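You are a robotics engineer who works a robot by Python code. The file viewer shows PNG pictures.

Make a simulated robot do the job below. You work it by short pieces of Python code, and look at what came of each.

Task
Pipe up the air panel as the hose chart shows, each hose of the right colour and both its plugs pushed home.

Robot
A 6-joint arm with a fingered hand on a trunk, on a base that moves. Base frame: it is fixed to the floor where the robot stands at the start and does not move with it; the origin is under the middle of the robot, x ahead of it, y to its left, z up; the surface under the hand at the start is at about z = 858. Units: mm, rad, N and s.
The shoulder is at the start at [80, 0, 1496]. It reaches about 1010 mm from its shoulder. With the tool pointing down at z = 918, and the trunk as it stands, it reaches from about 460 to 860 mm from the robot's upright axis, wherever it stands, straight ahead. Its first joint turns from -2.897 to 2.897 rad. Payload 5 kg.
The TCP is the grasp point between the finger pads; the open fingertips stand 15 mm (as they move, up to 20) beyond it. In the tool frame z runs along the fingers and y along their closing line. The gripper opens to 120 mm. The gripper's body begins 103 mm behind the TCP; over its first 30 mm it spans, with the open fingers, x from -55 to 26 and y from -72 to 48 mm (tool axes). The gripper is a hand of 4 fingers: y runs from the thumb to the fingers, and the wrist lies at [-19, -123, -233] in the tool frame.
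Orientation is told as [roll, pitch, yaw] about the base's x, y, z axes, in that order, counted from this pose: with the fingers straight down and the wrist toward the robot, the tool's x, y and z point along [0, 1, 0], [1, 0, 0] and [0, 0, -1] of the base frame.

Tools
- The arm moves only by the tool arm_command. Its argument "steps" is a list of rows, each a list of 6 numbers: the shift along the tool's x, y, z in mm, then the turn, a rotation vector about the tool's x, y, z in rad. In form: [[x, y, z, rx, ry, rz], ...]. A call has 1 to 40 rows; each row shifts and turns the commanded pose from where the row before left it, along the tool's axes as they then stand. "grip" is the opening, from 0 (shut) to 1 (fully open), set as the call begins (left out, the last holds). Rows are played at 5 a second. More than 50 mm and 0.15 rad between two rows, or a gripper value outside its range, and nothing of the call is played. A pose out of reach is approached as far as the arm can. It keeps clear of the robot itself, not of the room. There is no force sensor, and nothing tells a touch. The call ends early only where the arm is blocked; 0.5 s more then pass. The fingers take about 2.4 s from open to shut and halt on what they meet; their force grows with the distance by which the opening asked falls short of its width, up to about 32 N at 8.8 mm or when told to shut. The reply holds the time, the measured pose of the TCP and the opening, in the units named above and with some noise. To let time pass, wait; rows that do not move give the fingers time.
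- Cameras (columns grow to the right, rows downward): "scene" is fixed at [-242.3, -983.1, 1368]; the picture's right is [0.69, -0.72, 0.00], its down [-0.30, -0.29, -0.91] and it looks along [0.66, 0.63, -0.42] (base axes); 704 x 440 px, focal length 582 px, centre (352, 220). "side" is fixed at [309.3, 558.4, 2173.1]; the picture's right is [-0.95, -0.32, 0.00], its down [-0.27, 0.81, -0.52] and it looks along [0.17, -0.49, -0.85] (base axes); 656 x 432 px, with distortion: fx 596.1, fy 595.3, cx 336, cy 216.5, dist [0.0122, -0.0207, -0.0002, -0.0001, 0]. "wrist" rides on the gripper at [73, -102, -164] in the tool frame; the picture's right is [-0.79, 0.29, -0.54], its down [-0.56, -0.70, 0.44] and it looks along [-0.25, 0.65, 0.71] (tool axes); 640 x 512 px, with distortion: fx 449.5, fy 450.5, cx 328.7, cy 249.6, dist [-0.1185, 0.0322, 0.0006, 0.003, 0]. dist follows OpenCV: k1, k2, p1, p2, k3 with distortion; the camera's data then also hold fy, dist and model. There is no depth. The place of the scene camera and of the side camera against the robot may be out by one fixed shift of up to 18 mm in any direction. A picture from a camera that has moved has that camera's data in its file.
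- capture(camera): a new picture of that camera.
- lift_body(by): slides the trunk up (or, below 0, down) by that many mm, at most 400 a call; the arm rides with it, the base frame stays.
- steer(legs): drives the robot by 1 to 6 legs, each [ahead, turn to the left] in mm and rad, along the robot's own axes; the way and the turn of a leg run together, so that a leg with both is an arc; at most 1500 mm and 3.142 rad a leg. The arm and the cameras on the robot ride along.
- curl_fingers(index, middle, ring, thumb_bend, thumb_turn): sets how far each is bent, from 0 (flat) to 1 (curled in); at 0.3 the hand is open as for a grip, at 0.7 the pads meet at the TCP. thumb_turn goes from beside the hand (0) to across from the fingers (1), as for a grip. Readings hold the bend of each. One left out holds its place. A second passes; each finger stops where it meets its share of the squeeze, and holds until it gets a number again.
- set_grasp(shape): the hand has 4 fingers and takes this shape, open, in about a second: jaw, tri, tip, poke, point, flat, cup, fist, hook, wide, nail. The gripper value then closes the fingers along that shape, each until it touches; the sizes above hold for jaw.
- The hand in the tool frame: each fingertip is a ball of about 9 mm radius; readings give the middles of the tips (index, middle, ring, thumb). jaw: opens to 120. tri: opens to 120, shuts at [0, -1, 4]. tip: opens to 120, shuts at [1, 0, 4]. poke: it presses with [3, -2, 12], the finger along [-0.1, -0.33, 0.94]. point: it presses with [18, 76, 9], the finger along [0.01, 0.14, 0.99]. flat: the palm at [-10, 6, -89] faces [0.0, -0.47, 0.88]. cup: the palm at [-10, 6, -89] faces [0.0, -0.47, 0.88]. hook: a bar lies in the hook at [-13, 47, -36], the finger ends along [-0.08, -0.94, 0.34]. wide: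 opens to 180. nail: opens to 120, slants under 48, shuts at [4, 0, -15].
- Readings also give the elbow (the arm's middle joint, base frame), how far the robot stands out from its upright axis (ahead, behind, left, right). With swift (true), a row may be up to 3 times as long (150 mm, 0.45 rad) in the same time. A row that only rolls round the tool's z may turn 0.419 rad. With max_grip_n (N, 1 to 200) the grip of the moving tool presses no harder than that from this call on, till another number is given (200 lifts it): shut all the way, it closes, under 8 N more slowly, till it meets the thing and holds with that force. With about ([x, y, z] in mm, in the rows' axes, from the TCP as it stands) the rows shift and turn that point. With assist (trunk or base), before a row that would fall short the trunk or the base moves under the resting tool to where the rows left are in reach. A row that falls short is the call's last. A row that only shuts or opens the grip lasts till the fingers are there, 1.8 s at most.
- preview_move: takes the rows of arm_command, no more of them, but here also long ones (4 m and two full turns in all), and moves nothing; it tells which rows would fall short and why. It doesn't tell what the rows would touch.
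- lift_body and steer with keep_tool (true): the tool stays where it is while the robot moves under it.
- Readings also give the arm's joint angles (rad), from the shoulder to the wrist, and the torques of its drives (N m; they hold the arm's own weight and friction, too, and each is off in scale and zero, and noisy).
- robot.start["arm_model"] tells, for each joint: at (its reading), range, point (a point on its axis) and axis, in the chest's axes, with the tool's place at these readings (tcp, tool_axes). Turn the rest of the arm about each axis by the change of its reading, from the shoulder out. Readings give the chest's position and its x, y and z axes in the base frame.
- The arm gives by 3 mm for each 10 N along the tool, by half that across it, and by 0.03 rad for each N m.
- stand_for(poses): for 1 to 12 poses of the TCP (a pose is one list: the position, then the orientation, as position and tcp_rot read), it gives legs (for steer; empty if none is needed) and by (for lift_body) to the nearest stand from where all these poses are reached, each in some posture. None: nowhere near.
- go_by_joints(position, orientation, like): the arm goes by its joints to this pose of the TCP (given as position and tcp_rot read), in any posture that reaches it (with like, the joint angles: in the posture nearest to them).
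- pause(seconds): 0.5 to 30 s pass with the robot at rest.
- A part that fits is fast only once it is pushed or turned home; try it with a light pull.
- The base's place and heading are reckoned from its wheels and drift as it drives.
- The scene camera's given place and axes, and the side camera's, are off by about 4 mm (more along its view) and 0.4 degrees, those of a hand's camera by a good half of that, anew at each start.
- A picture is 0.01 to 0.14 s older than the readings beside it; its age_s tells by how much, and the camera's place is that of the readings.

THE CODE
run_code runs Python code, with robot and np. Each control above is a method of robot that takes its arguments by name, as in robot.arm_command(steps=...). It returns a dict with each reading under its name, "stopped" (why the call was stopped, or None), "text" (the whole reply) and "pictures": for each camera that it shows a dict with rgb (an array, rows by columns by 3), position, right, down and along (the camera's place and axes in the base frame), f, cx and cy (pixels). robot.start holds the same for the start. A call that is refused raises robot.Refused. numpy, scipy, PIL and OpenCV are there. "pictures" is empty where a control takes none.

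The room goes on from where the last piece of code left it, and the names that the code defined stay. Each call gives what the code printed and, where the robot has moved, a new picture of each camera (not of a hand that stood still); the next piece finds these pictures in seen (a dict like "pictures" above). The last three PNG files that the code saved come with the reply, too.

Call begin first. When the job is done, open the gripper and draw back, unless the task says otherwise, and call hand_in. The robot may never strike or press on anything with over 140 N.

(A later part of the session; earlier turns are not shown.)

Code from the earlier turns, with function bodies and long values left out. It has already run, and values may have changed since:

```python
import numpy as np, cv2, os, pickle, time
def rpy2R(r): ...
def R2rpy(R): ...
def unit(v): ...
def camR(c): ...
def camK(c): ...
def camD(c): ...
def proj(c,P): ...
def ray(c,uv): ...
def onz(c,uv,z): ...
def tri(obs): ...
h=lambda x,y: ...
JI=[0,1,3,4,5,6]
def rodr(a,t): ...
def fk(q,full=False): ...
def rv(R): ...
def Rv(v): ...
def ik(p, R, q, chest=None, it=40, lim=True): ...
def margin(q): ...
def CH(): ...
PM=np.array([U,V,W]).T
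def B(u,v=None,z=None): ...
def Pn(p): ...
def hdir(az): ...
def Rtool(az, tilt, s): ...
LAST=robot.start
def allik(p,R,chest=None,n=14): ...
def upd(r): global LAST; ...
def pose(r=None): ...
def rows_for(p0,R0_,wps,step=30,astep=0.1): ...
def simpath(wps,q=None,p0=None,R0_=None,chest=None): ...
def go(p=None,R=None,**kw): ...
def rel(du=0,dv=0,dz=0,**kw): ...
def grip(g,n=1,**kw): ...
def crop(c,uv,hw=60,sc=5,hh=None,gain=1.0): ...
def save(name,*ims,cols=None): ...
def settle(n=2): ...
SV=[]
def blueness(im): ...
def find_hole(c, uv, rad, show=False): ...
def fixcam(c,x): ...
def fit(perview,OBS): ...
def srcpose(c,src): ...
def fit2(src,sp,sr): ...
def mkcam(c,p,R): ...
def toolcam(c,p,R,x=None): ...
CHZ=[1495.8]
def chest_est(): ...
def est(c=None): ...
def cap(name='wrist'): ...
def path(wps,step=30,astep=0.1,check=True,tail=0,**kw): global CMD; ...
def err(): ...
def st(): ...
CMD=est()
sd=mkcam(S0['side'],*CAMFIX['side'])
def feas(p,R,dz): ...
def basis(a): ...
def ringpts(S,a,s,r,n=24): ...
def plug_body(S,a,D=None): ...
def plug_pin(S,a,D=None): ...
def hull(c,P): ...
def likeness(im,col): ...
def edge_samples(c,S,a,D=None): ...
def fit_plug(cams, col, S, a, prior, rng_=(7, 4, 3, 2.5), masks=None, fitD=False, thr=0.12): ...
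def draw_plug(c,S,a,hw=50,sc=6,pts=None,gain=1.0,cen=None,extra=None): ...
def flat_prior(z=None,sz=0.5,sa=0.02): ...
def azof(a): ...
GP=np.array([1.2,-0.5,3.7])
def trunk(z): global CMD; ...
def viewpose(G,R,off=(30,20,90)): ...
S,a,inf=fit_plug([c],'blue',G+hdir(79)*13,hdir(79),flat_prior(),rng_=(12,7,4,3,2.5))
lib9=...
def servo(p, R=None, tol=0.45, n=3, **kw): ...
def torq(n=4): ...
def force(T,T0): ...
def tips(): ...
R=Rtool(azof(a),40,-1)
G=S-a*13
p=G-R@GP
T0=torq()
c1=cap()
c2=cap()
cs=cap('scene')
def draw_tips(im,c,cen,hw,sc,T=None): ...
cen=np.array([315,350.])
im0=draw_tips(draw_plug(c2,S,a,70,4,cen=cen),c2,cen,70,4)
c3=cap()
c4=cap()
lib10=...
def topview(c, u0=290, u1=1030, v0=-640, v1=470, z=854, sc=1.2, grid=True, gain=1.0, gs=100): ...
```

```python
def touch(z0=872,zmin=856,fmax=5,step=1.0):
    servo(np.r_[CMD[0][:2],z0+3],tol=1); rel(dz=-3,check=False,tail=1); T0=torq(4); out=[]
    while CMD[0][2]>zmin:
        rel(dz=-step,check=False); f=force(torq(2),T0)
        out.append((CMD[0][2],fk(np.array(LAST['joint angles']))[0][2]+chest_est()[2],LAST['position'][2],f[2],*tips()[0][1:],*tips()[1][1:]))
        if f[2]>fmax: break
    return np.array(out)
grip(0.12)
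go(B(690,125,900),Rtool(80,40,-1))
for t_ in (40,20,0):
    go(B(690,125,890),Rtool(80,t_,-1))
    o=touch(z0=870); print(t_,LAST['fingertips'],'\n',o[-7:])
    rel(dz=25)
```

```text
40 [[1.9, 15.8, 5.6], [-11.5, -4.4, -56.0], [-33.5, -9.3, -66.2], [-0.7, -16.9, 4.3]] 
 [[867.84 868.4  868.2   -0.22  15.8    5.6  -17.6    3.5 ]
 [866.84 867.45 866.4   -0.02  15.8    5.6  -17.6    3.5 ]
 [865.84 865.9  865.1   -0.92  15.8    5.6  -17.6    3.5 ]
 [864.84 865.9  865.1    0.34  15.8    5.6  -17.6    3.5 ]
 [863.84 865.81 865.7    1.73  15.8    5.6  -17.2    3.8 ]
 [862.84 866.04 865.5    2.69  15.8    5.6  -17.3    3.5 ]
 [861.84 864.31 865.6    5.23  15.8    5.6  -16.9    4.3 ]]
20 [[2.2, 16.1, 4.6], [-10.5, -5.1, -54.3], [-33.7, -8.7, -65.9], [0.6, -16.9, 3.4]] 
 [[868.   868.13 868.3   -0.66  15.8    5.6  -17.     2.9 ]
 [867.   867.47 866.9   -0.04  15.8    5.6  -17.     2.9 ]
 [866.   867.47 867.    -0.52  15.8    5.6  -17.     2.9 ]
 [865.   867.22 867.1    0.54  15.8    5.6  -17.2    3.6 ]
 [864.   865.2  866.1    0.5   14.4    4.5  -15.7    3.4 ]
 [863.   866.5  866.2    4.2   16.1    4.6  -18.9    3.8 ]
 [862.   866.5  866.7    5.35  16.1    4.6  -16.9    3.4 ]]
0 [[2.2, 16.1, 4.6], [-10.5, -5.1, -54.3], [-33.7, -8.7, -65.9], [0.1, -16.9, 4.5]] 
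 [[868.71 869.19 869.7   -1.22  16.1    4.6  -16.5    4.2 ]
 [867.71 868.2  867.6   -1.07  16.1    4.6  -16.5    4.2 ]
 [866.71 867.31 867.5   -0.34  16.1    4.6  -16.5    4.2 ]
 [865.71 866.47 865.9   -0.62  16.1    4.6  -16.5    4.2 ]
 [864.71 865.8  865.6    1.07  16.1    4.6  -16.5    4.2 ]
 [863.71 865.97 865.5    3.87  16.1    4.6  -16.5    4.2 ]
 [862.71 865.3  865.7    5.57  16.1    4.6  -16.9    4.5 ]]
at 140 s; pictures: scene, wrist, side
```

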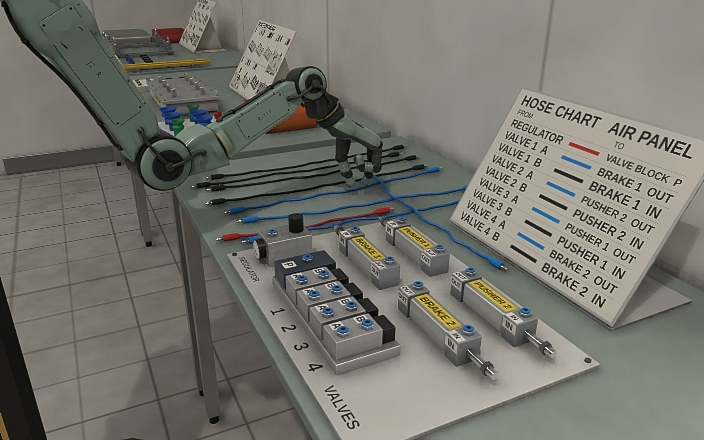

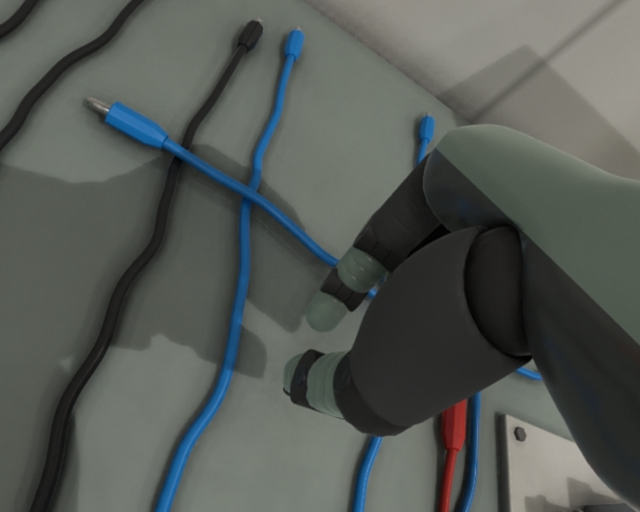

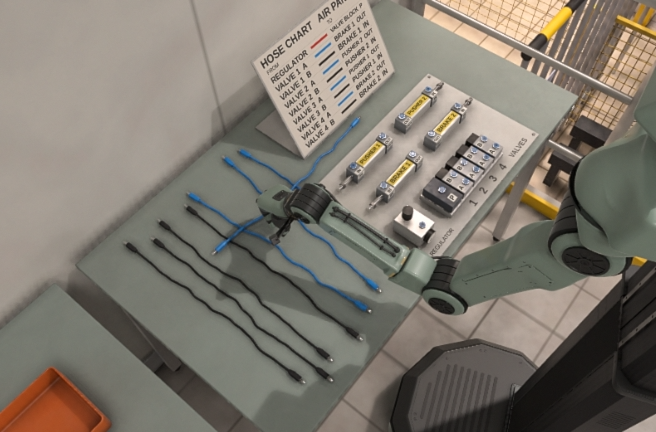

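```python
def locate(col,G,az,R=None,rng_=(12,7,4,3,2.5),off=(30,20,90)):
    R=Rtool(az,40,-1) if R is None else R
    p,_=viewpose(G,R,off); go(p,R,tail=2)
    c=cap(); S,a,inf=fit_plug([c],col,G+hdir(az)*13,hdir(az),flat_prior(),rng_=rng_); print('plug',Pn(S),round(azof(a),1),inf['n'],inf['of'],inf['rms'])
    return S,a,draw_plug(c,S,a,50,4,inf['pts'][0])
grip(0.22)
S,a,im=locate('blue',G,82)
R=Rtool(azof(a),40,-1); G=S-a*13; p=G-R@GP; p[2]=866.0
servo(p+[0,0,12],R); T0=torq(); print(servo(p+[0,0,1.5],R)); rel(dz=-1.5,check=False,tail=1); print(Pn(est()[0]-p),force(torq(),T0))
ims=[im]; cen=np.array([315,350.])
for wd in (18,14,11,8):
    grip(wd/120,max_grip_n=6); settle(2); print(wd,LAST['gripper_width'],*tips(),force(torq(),T0),Pn(est()[0]-p))
    c=cap(); ims.append(draw_tips(draw_plug(c,S,a,50,4,cen=cen),c,cen,50,4))
rel(dz=16,step=8,tail=2); print(LAST['gripper_width'],*tips())
c=cap(); ims.append(draw_tips(crop(c,cen,50,4),c,cen,50,4))
save('a',*ims,cols=3)
```

```text
plug [780.01 259.97 856.4 ] 87.5 61 61 0.27
[-0.73  0.31 -0.04]
[-0.41 -0.42  0.45] [ 0.32  0.3  -0.28]
18 19.0 [ 2.5 17.8  5. ] [  0.  -20.    3.8] [ 0.15  0.07 -0.03] [-0.38 -0.65  0.32]
14 11.9 [ 1.9 15.6  5. ] [ -0.1 -17.    3.4] [ 0.28  0.33 -0.36] [-0.38 -0.65  0.32]
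11 10.2 [ 1.4 15.2  4.5] [  0.2 -16.3   4.7] [ 0.21  0.18 -0.07] [-0.38 -0.65  0.32]
8 9.3 [ 2.3 12.1  4.8] [ -0.4 -13.6   2.6] [-0.36 -0.22  1.28] [-0.42 -0.72  0.55]
9.2 [ 2.1 13.   5.7] [  0.7 -14.7   3.8]
at 163 s; pictures: scene, wrist, side, a.png
```

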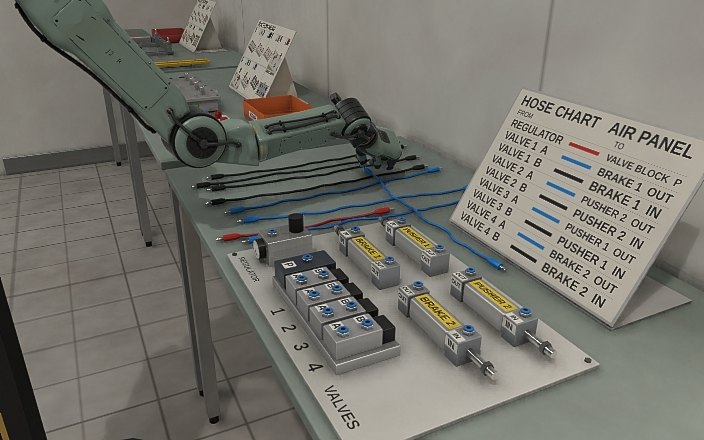

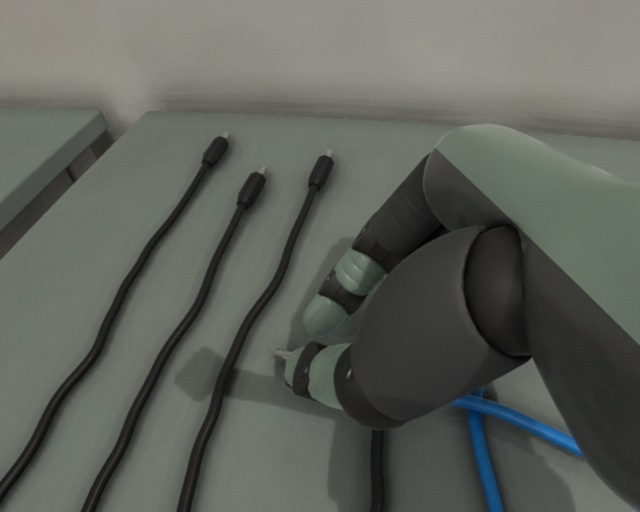

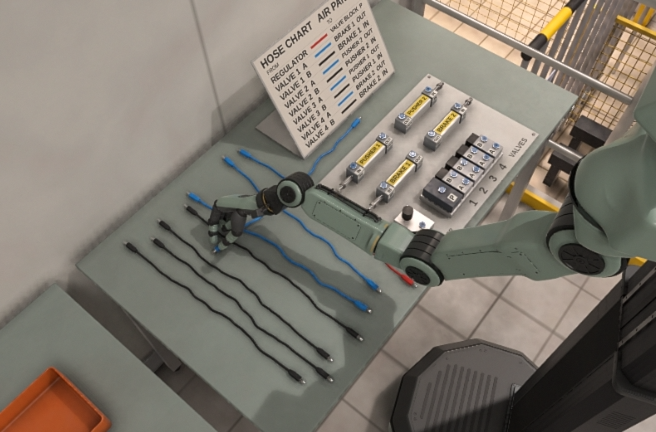

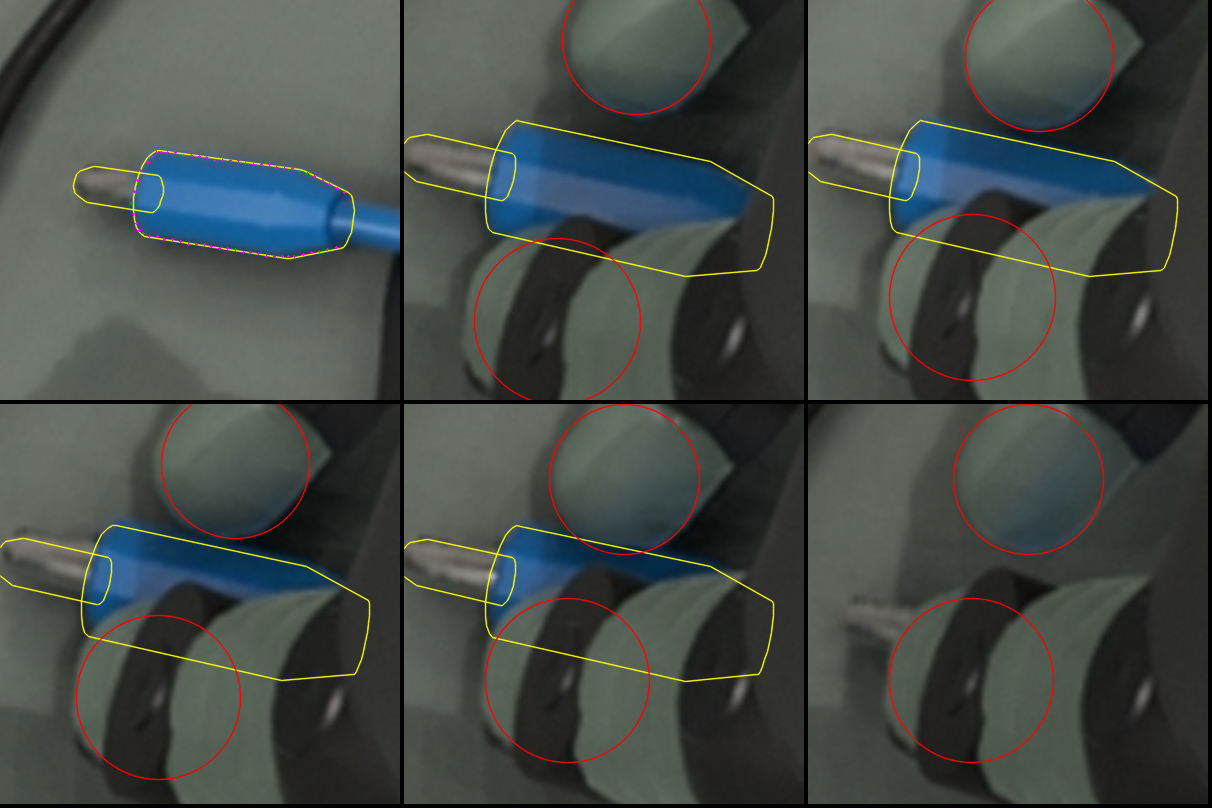

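```python
rel(dz=30); upd(robot.set_grasp(shape='nail')); grip(0.2,max_grip_n=200); print(LAST['fingertips'],LAST['bend'],LAST['gripper_width'])
ims=[]
for t_,s_,az in ((0,-1,80),(20,-1,80),(35,-1,80),(35,1,-100)):
    R=Rtool(az,t_,s_); g=np.array([4,-2,-16.]); p=B(690,115,861)-R@g
    try: go(p+[0,0,30],R)
    except RuntimeError as e: print(e); continue
    o=touch(z0=p[2]+8,zmin=p[2]-8); print(t_,s_,'ball z',(est()[0]+est()[1]@np.array(LAST['fingertips']).T[:,0])[2],(est()[0]+est()[1]@np.array(LAST['fingertips']).T[:,3])[2],LAST['fingertips'],'\n',o[-4:])
    c=cap(); cs=cap('scene'); ims+=[crop(c,(330,340),70,3),crop(cs,proj(cs,p)[0],30,7)]
    rel(dz=35)
save('a',*ims,cols=4)
```

```text
[[3.8, 20.8, -14.4], [-11.3, -3.4, -55.9], [-33.0, -8.1, -64.7], [3.2, -21.9, -16.9]] [0.72, 0.93, 0.95, 0.48, 1.0] 23.9
0 -1 ball z 858.874591401023 861.0404118960096 [[4.1, 20.7, -14.7], [-11.2, -3.8, -55.0], [-33.2, -7.9, -65.2], [3.2, -21.9, -16.9]] 
 [[843.96 844.08 845.8    0.21  21.9  -15.2  -21.9  -16.9 ]
 [842.96 843.64 845.2    1.88  20.7  -14.7  -21.9  -16.9 ]
 [841.96 843.42 845.2    3.38  20.7  -14.7  -21.9  -16.9 ]
 [840.96 843.8  844.9    5.27  20.7  -14.7  -21.9  -16.9 ]]
20 -1 ball z 859.6741249191318 861.7403721855471 [[4.3, 20.9, -14.3], [-11.2, -3.8, -55.0], [-33.2, -7.9, -65.2], [3.2, -21.9, -16.9]] 
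 [[843.39 844.3  845.1    1.96  20.9  -14.3  -21.9  -16.9 ]
 [842.39 844.59 845.1    2.67  20.9  -14.3  -21.9  -16.9 ]
 [841.39 844.31 845.3    3.18  20.9  -14.3  -21.9  -16.9 ]
 [840.39 844.6  845.1    7.    20.9  -14.3  -21.9  -16.9 ]]
35 -1 ball z 865.4477801557051 866.1028984627142 [[4.3, 20.9, -14.3], [-11.2, -3.8, -55.0], [-33.1, -8.7, -65.4], [3.6, -22.0, -16.1]] 
 [[849.73 853.89 853.6    3.07  20.9  -14.3  -22.   -16.1 ]
 [848.73 851.71 852.9    3.2   20.9  -14.3  -22.   -16.1 ]
 [847.73 851.66 852.4    2.4   20.9  -14.3  -22.   -16.1 ]
 [846.73 850.59 851.9    6.65  20.9  -14.3  -22.   -16.1 ]]
35 1 ball z 859.9098181561412 862.9939458749626 [[4.3, 20.9, -14.3], [-11.2, -3.8, -55.0], [-32.1, -7.9, -66.0], [2.7, -22.1, -17.2]] 
 [[849.19 850.7  849.5    0.41  20.9  -14.3  -22.   -16.1 ]
 [848.19 850.37 849.3    2.13  20.9  -14.3  -22.1  -17.2 ]
 [847.19 850.43 849.     4.09  20.9  -14.3  -22.1  -17.2 ]
 [846.19 850.82 850.     6.41  20.9  -14.3  -22.1  -17.2 ]]
at 238 s; pictures: scene, wrist, side, a.png
```

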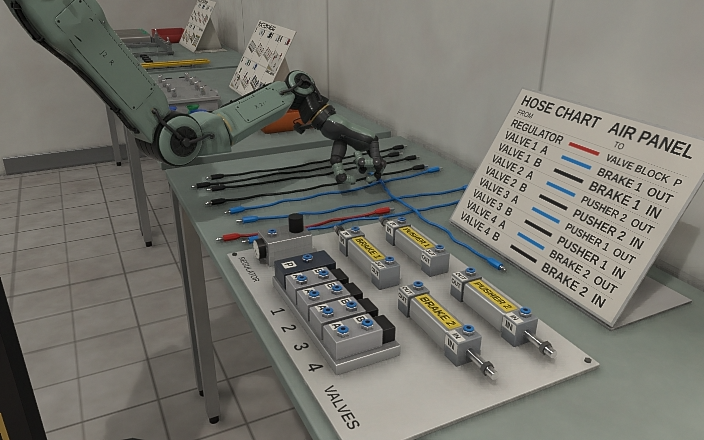

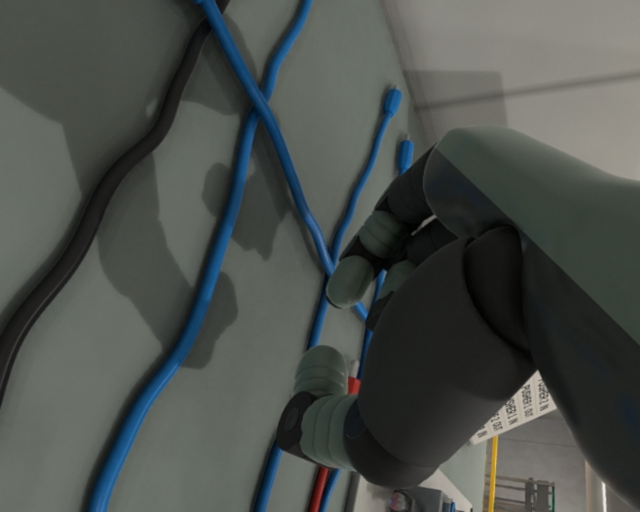

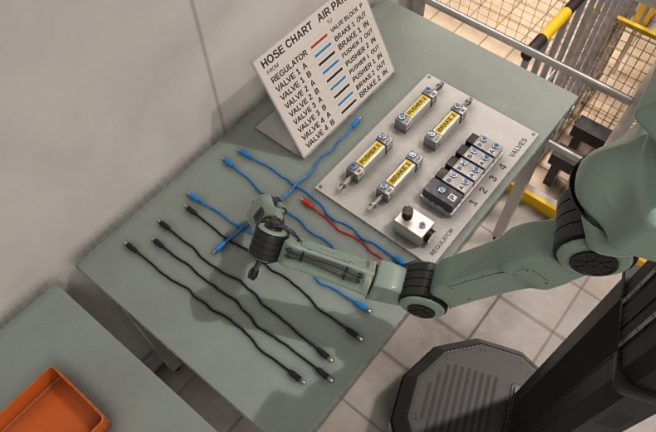

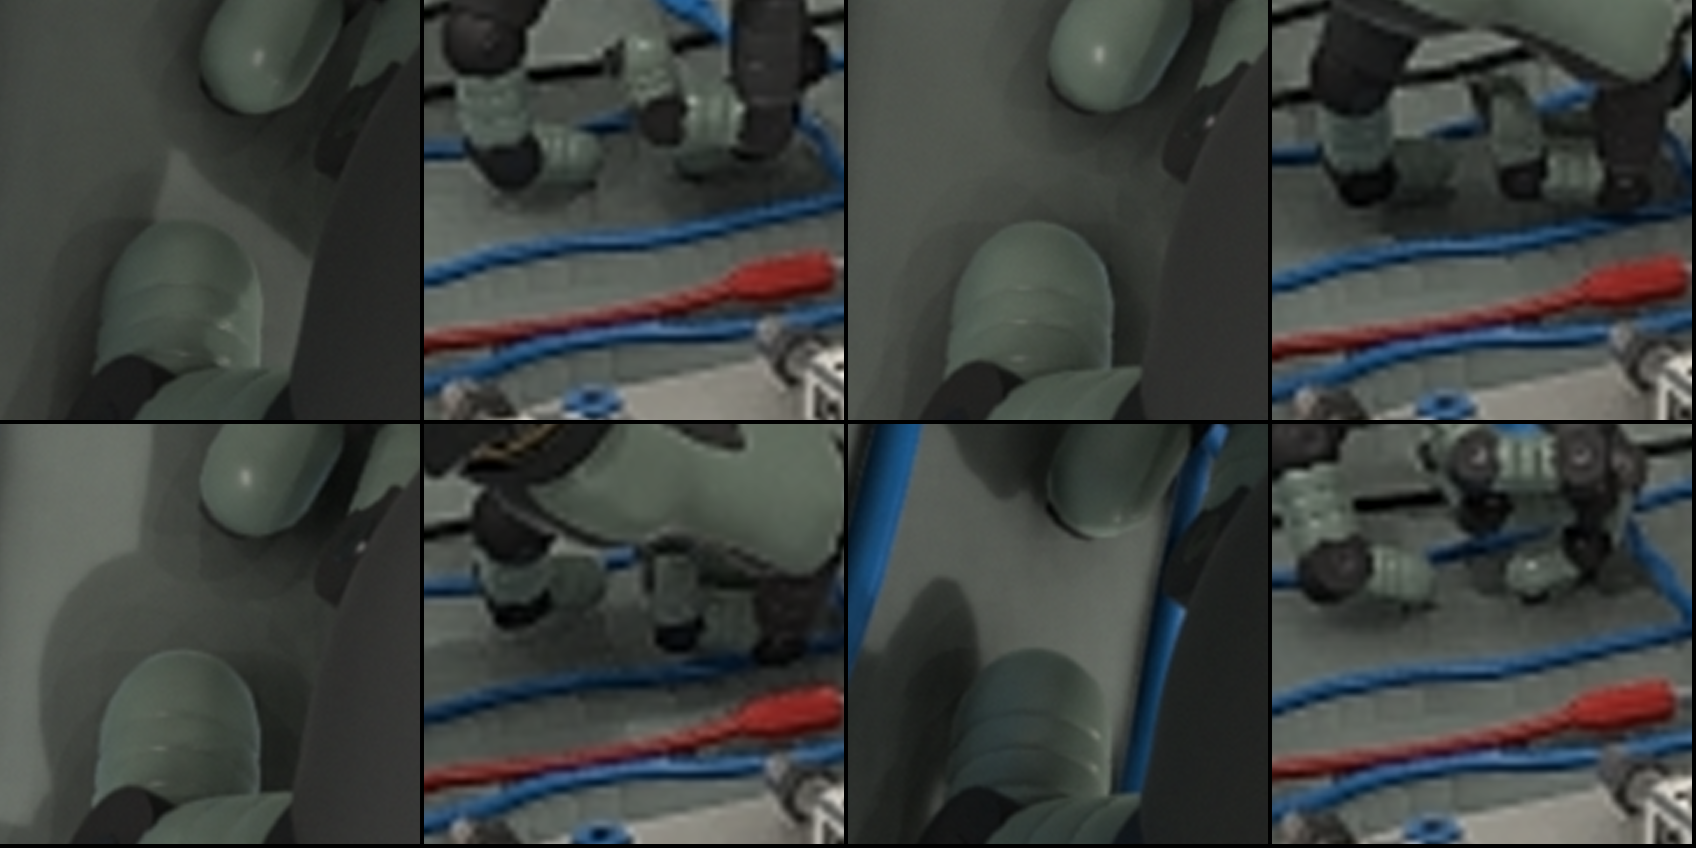

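```python
GN=np.array([3.7,-1.0,-16.0])
go(CMD[0]+[0,0,30])
S,a,im=locate('blue',G,87,R=Rtool(87,20,-1),off=(40,20,60))
R=Rtool(azof(a),20,-1); G=S-a*13; G[2]=860.7; p=G-R@GN
go(p+[0,0,25],R)
servo(p+[0,0,12],R); T0=torq(); print(servo(p+[0,0,2],R)); rel(dz=-2.5,check=False,tail=1); print(Pn(est()[0]-p),force(torq(),T0))
ims=[im]; cen=np.array([330,335.])
c=cap(); ims.append(draw_tips(draw_plug(c,S,a,50,4,cen=cen),c,cen,50,4))
grip(0,max_grip_n=5); settle(3); print(LAST['gripper_width'],*tips(),force(torq(),T0),Pn(est()[0]-p))
c=cap(); ims.append(draw_tips(draw_plug(c,S,a,50,4,cen=cen),c,cen,50,4))
rel(dz=24,step=8,tail=2); print(LAST['gripper_width'],*tips())
c=cap(); ims.append(draw_tips(crop(c,cen,50,4),c,cen,50,4))
save('a',*ims)
```

```text
plug [780.89 259.41 856.52] 86.5 72 72 0.21
[-0.91 -0.52  0.34]
[ 0.41 -0.42  0.99] [-0.11 -0.18  0.65]
7.2 [  5.2   9.4 -15. ] [  3.1 -17.7 -17.2] [-0.07  0.46 -0.09] [-0.3  -0.54 -0.08]
7.1 [  5.2   9.4 -15. ] [  3.1 -17.7 -17.2]
at 255 s; pictures: scene, wrist, side, a.png
```

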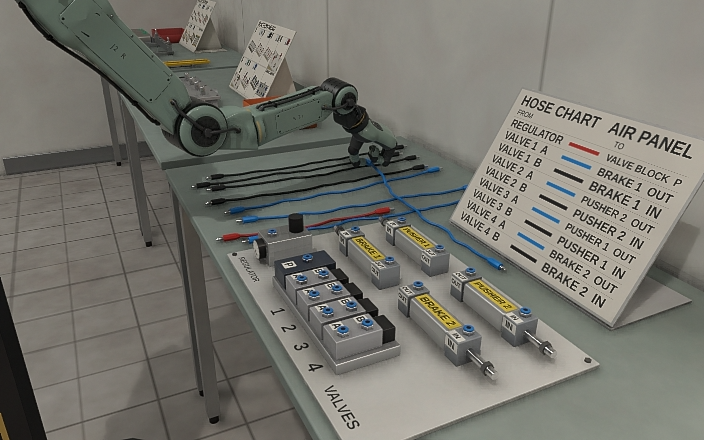

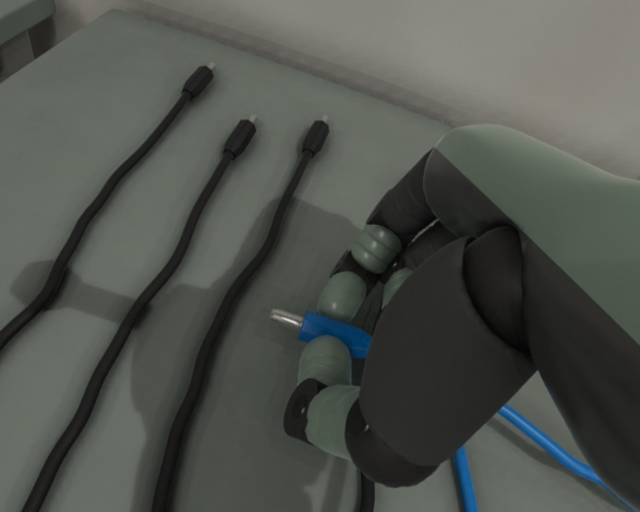

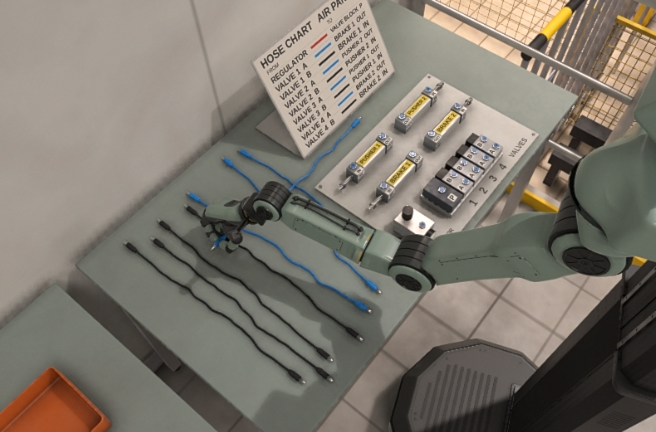

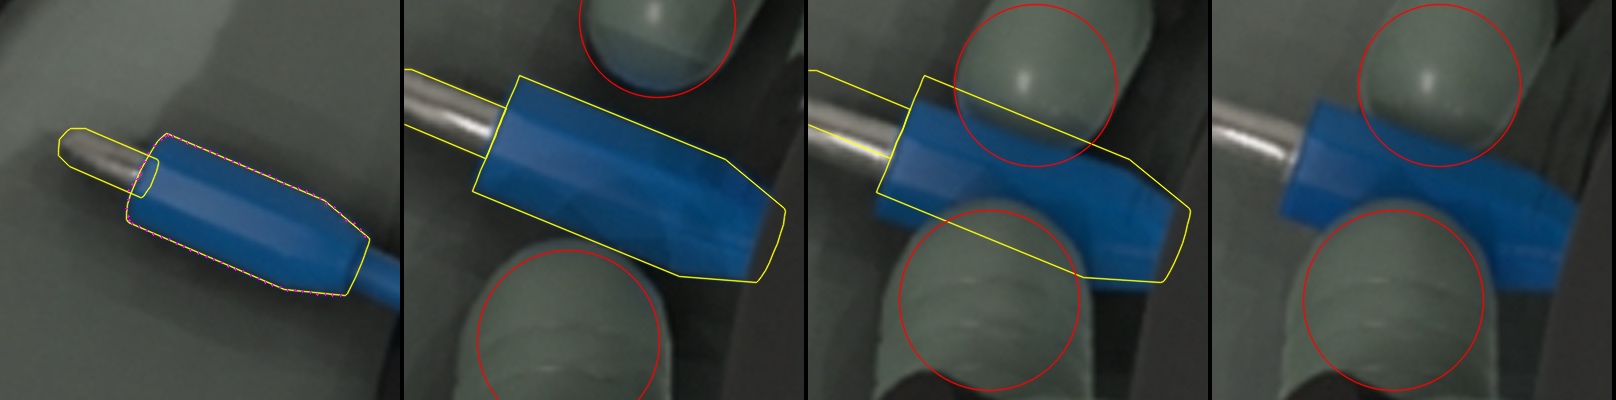

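```python
lib11 = r'''
def incam(c):
    # the same picture with the camera placed in the tool frame
    return toolcam(c,np.zeros(3),np.eye(3))
def handmask(c):
    ct=incam(c); m=np.zeros(c['rgb'].shape[:2],np.uint8); ti,tt=c['tips'][0],c['tips'][3]
    for P0,d,r in ((tt,np.array([-1,-25,-4.]),11.3),):
        for s in np.linspace(0,1,8):
            P=P0+d*s; uv=proj(ct,P)[0]; cv2.circle(m,tuple(np.round(uv).astype(int).tolist()),int(r*450/((P-ct['position'])@ct['along'])+1.5),1,-1)
    cv2.fillPoly(m,[THUMBPOLY],1)
    return m>0
THUMBPOLY=np.array([[400,280],[384,302],[371,330],[363,356],[358,385],[355,420],[640,420],[640,250]],np.int32)
def hand_prior(c,sy=0.6,sa=0.15):
    ti,tt=c['tips'][0],c['tips'][3]; n=unit(ti-tt); mid=(ti+tt)/2+n*0.9
    def pr(S,a):
        s=(mid-S)@a; g=S+a*s; d=g-mid
        return np.r_[(d@n)/sy,(d-n*(d@n))/4,(a@n)/sa]
    return pr,mid
def inhand(c,col,S0=None,a0=None,phi=20,rng_=(8,5,3,2.5)):
    pr,mid=hand_prior(c); ct=incam(c)
    if a0 is None: a0=np.array([np.cos(np.radians(phi)),0,np.sin(np.radians(phi))])
    if S0 is None: S0=mid+a0*13+np.array([-a0[2],0,a0[0]])*3
    S,a,inf=fit_plug([ct],col,S0,a0,pr,rng_=rng_,masks=[handmask(c)])
    s=(mid-S)@a; d=S+a*s-mid
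    print('inhand S',S,'phi %.1f yaw %.1f grip at %.1f off'%(np.degrees(np.arctan2(a[2],a[0])),np.degrees(np.arcsin(a[1])),-s),d,inf['n'],inf['rms'],'w',LAST['gripper_width'])
    return S,a,draw_plug(ct,S,a,52,4,inf['pts'][0],cen=(318,328))
'''
open('lib11.py','w').write(lib11); exec(lib11)
ims=[]
St,at,im=inhand(cap(),'blue'); ims.append(im)
for f in (10,18,32):
    grip(0,max_grip_n=f); settle(4); print(f,LAST['gripper_width'],*tips(),LAST['bend'])
    St,at,im=inhand(cap(),'blue',St,at); ims.append(im)
save('a',*ims)
```

```text
inhand S [14.82 -3.98 -8.02] phi 22.6 yaw -2.5 grip at 12.9 off [-1.28 -0.17  3.06] 58 0.24 w 7.1
10 6.3 [  6.1  11.1 -16. ] [  3.1 -17.7 -17.2] [0.75, 1.0, 1.0, 0.48, 1.0]
inhand S [14.6 -3.4 -6.6] phi 24.1 yaw -3.5 grip at 13.1 off [-2.07 -0.19  4.6 ] 62 0.28 w 6.3
18 5.8 [  4.7   8.7 -15.4] [  2.5 -15.8 -17.3] [0.75, 1.0, 1.0, 0.48, 1.0]
inhand S [14.6  -3.2  -7.25] phi 24.0 yaw -1.5 grip at 13.7 off [-1.55 -0.18  3.47] 58 0.27 w 5.8
32 3.2 [  6.    8.7 -14.8] [  3.6 -15.8 -17.2] [0.75, 1.0, 1.0, 0.48, 1.0]
inhand S [14.64 -3.61 -6.79] phi 23.1 yaw -2.9 grip at 12.6 off [-1.81 -0.31  4.2 ] 59 0.4 w 3.2
at 260 s; pictures: scene, wrist, side, a.png
```

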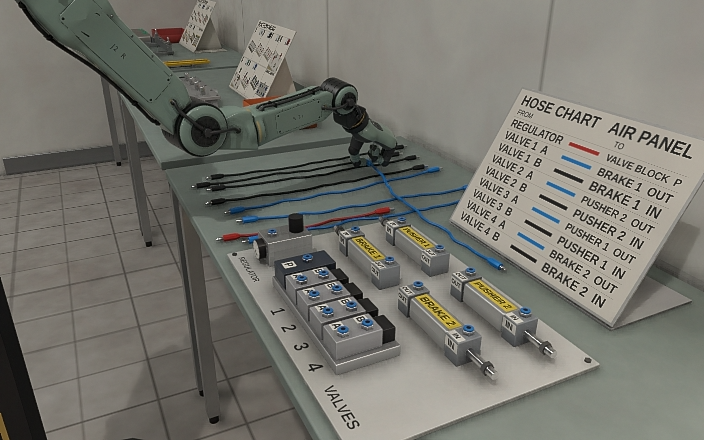

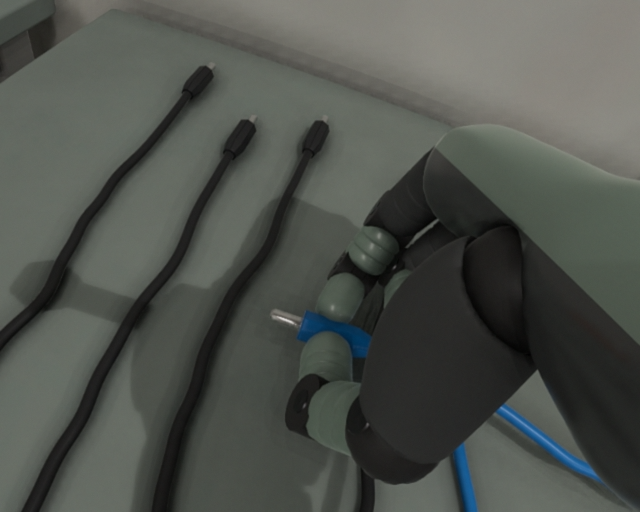

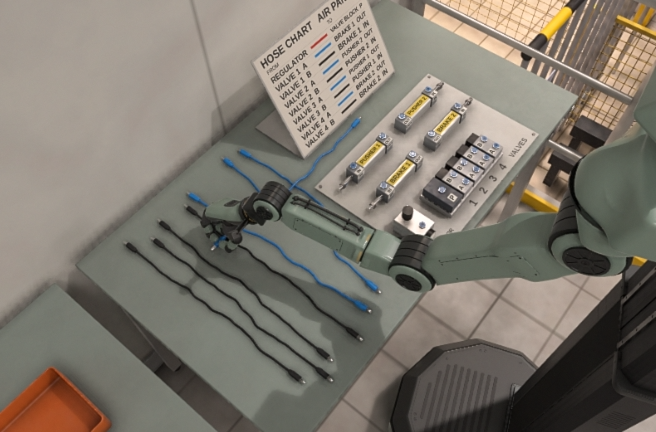

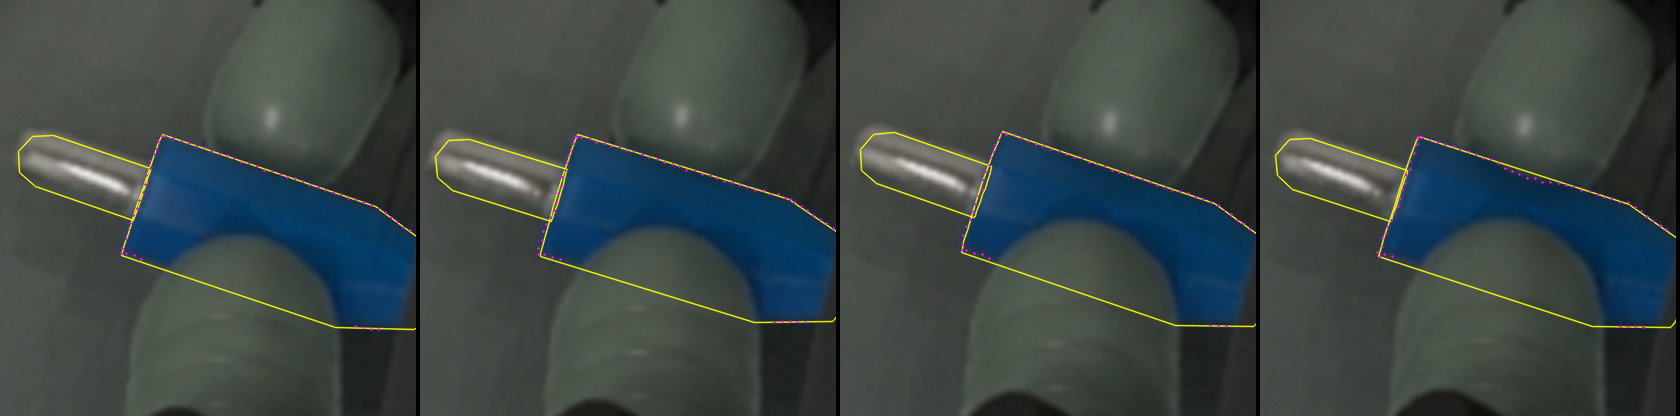

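```python
grip(0,max_grip_n=22)
go(B(770,290,960),Rtool(87,25,-1),step=15)
for pp,o in (((740,340,1080),(80,40,-1)),((700,340,1200),(75,55,-1))):
    print(simpath([(B(*pp),Rtool(*o))]))
    go(B(*pp),Rtool(*o),step=15,astep=0.05)
settle(3); st()
St,at,im=inhand(cap(),'blue',St,at); save('a',im)
```

```text
(array([ 0.03,  0.56,  0.  ,  1.65,  0.17, -1.31,  0.78]), np.float64(0.0012963048866768202), np.float64(0.6933785080218053), np.float64(0.06868383791336541))
(array([ 0.03,  0.54,  0.  ,  1.95,  0.22, -1.42,  1.02]), np.float64(0.000822290239986384), np.float64(0.5907103988736588), np.float64(0.06392463860695563))
t 267.9 P [ 701.66  341.42 1201.51] err [1.66 1.42 1.51] [-0.05  0.03  0.08] w 3.6 q [ 0.03  0.55  1.95  0.22 -1.42  1.02] chz 1398.1
inhand S [14.65 -3.08 -6.73] phi 16.5 yaw -3.2 grip at 11.8 off [-1.66 -0.22  5.53] 58 0.48 w 3.6
at 268 s; pictures: scene, wrist, side, a.png
```

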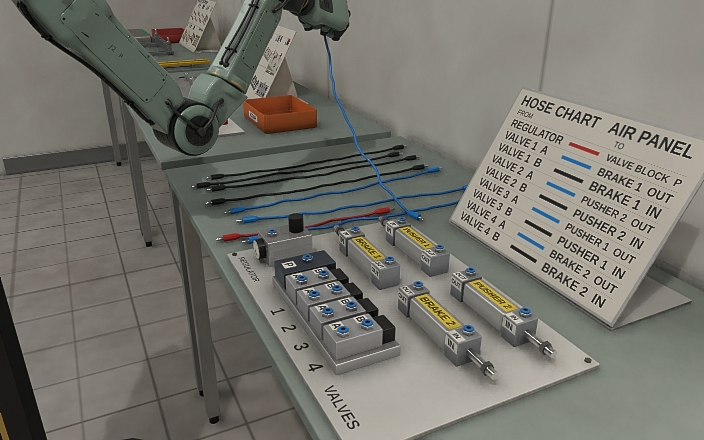

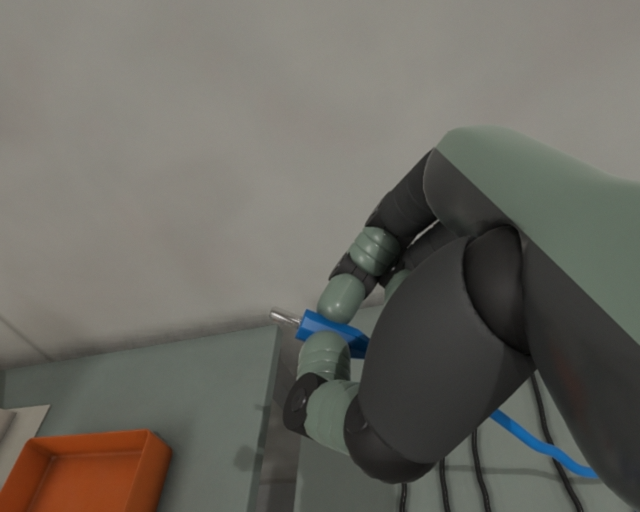

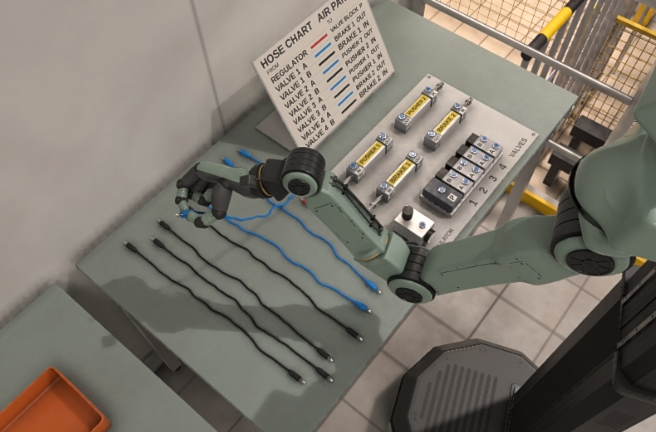

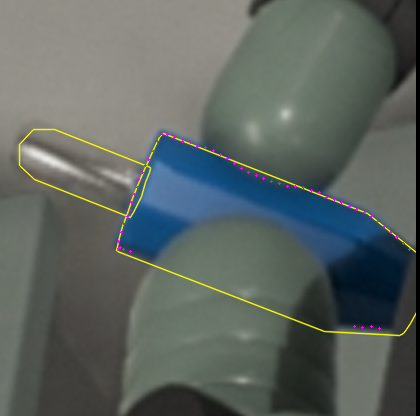

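```python
ims=[]
for i in range(2):
    upd(robot.pause(seconds=5)); St,at,im=inhand(cap(),'blue',St,at,rng_=(4,2.5,2)); ims.append(im)
grip(0,max_grip_n=200)
for i in range(2):
    upd(robot.pause(seconds=5)); St,at,im=inhand(cap(),'blue',St,at,rng_=(4,2.5,2)); ims.append(im)
save('a',*ims)
```

```text
inhand S [14.3  -2.5  -5.75] phi 18.8 yaw -2.4 grip at 12.7 off [-1.82  0.15  5.39] 59 0.43 w 3.8
inhand S [14.3  -2.35 -5.38] phi 19.9 yaw -2.0 grip at 12.9 off [-1.96  0.21  5.45] 61 0.44 w 3.8
inhand S [14.37 -2.54 -6.18] phi 16.5 yaw -2.6 grip at 12.4 off [-1.63  0.14  5.5 ] 59 0.46 w 2.9
inhand S [14.36 -2.57 -6.19] phi 16.5 yaw -2.7 grip at 12.4 off [-1.62  0.14  5.5 ] 59 0.46 w 2.9
at 288 s; pictures: scene, wrist, side, a.png
```

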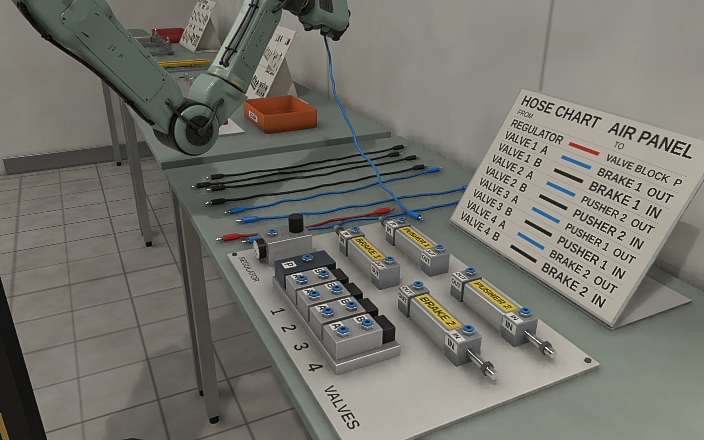

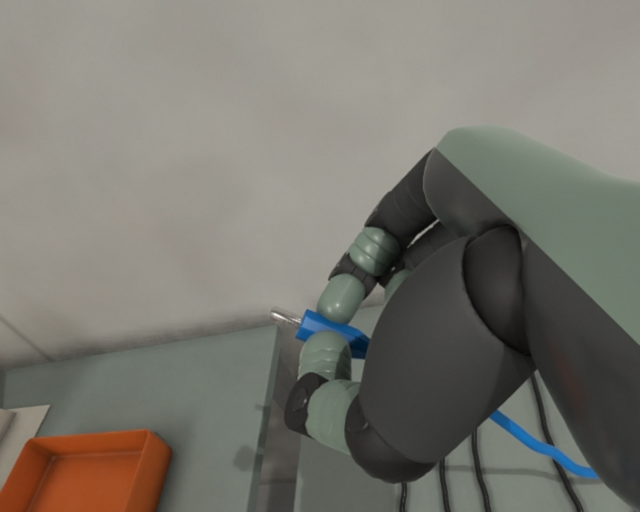

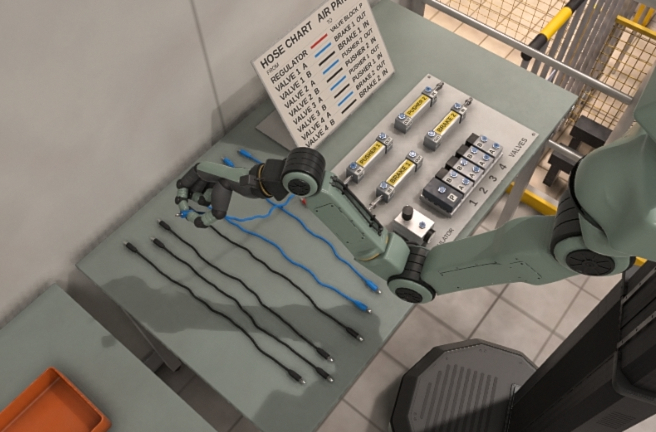

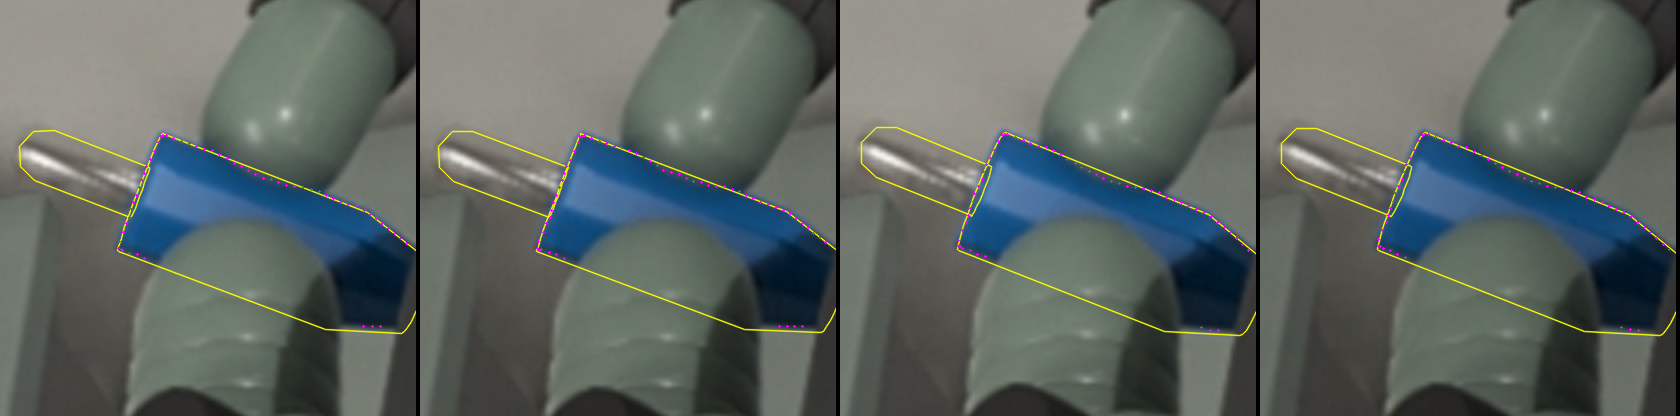

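```python
lib12 = r'''
def radial(p):
    d=Pn(np.array(p)-[80,0,0]); return float(np.degrees(np.arctan2(d[1],d[0])))
def chk(wps,dz=0):
    ch=CH(); q,w_,m,j=simpath(wps,chest=(ch[0]+[0,0,dz],ch[1])); print('sim err %.1f margin %.2f jump %.2f'%(w_,m,j),q[JI]); return w_<1 and j<0.6
def lift(by):
    global CMD
    z0=chest_est()[2]; upd(robot.lift_body(by=float(by))); CHZ.clear(); settle(1); CMD=est()
'''
open('lib12.py','w').write(lib12); exec(lib12)
trunk(1500); st()
wps=[(B(650,220,1380),Rtool(65,65,-1)),(B(620,120,1520),Rtool(55,75,-1))]
if chk(wps): path(wps,step=15,astep=0.05,tail=8)
st()
```

```text
t 291.0 P [ 702.29  340.56 1200.59] err [0. 0. 0.] [0. 0. 0.] w 2.9 q [ 0.03  0.39  1.86  0.23 -1.18  0.97] chz 1495.0
sim err 0.0 margin 0.08 jump 0.07 [ 0.44  0.74  2.49  0.39 -1.85  1.44]
t 298.1 P [ 618.92  120.05 1520.58] err [-1.08  0.05  0.58] [-0.01  0.26  0.16] w 2.8 q [ 0.43  0.74  2.49  0.39 -1.86  1.45] chz 1495.0
at 298 s; pictures: scene, wrist, side
```

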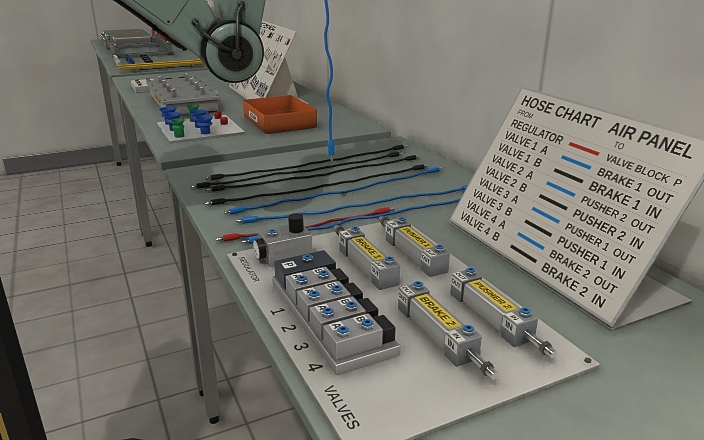

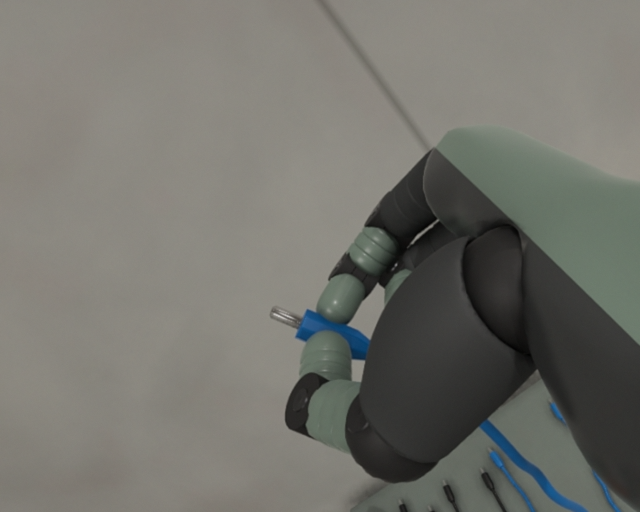

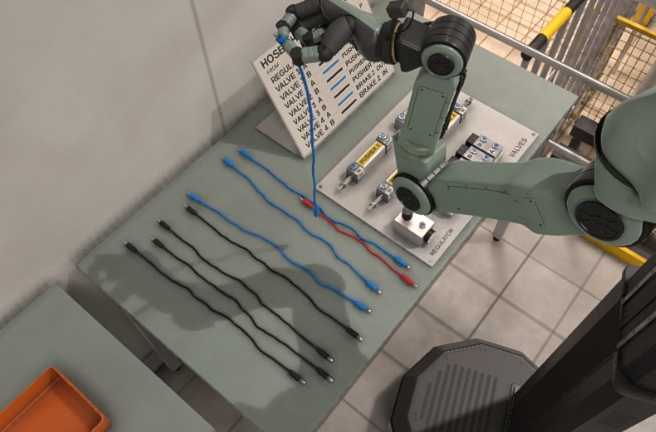

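```python
cs=cap('scene'); cd=cap('side'); P,e=tri([(cs,(331,160)),(cd,(317,215))]); print(Pn(P),e,Pn(P-est()[0]))
wps=[(B(640,-150,1520),Rtool(30,75,-1)),(B(590,-450,1520),Rtool(0,75,-1))]
if chk(wps): path(wps,step=15,astep=0.05,tail=5)
st(); c=cap()
save('a',cv2.resize(SV[13]['rgb'],None,fx=1.3,fy=1.3),cv2.resize(SV[12]['rgb'],None,fx=1.3,fy=1.3))
```

```text
[598.56  72.83 970.46] [0.7, 0.7] [ -20.36  -47.21 -550.12]
sim err 0.0 margin 0.08 jump 0.06 [ 1.25  0.82  2.04  0.23 -1.5   1.35]
t 310.0 P [ 592.5  -449.62 1519.16] err [ 2.5   0.38 -0.84] [-0.14  0.18  0.07] w 3.0 q [ 1.24  0.82  2.04  0.22 -1.5   1.34] chz 1495.0
at 311 s; pictures: scene, wrist, side, a.png
```

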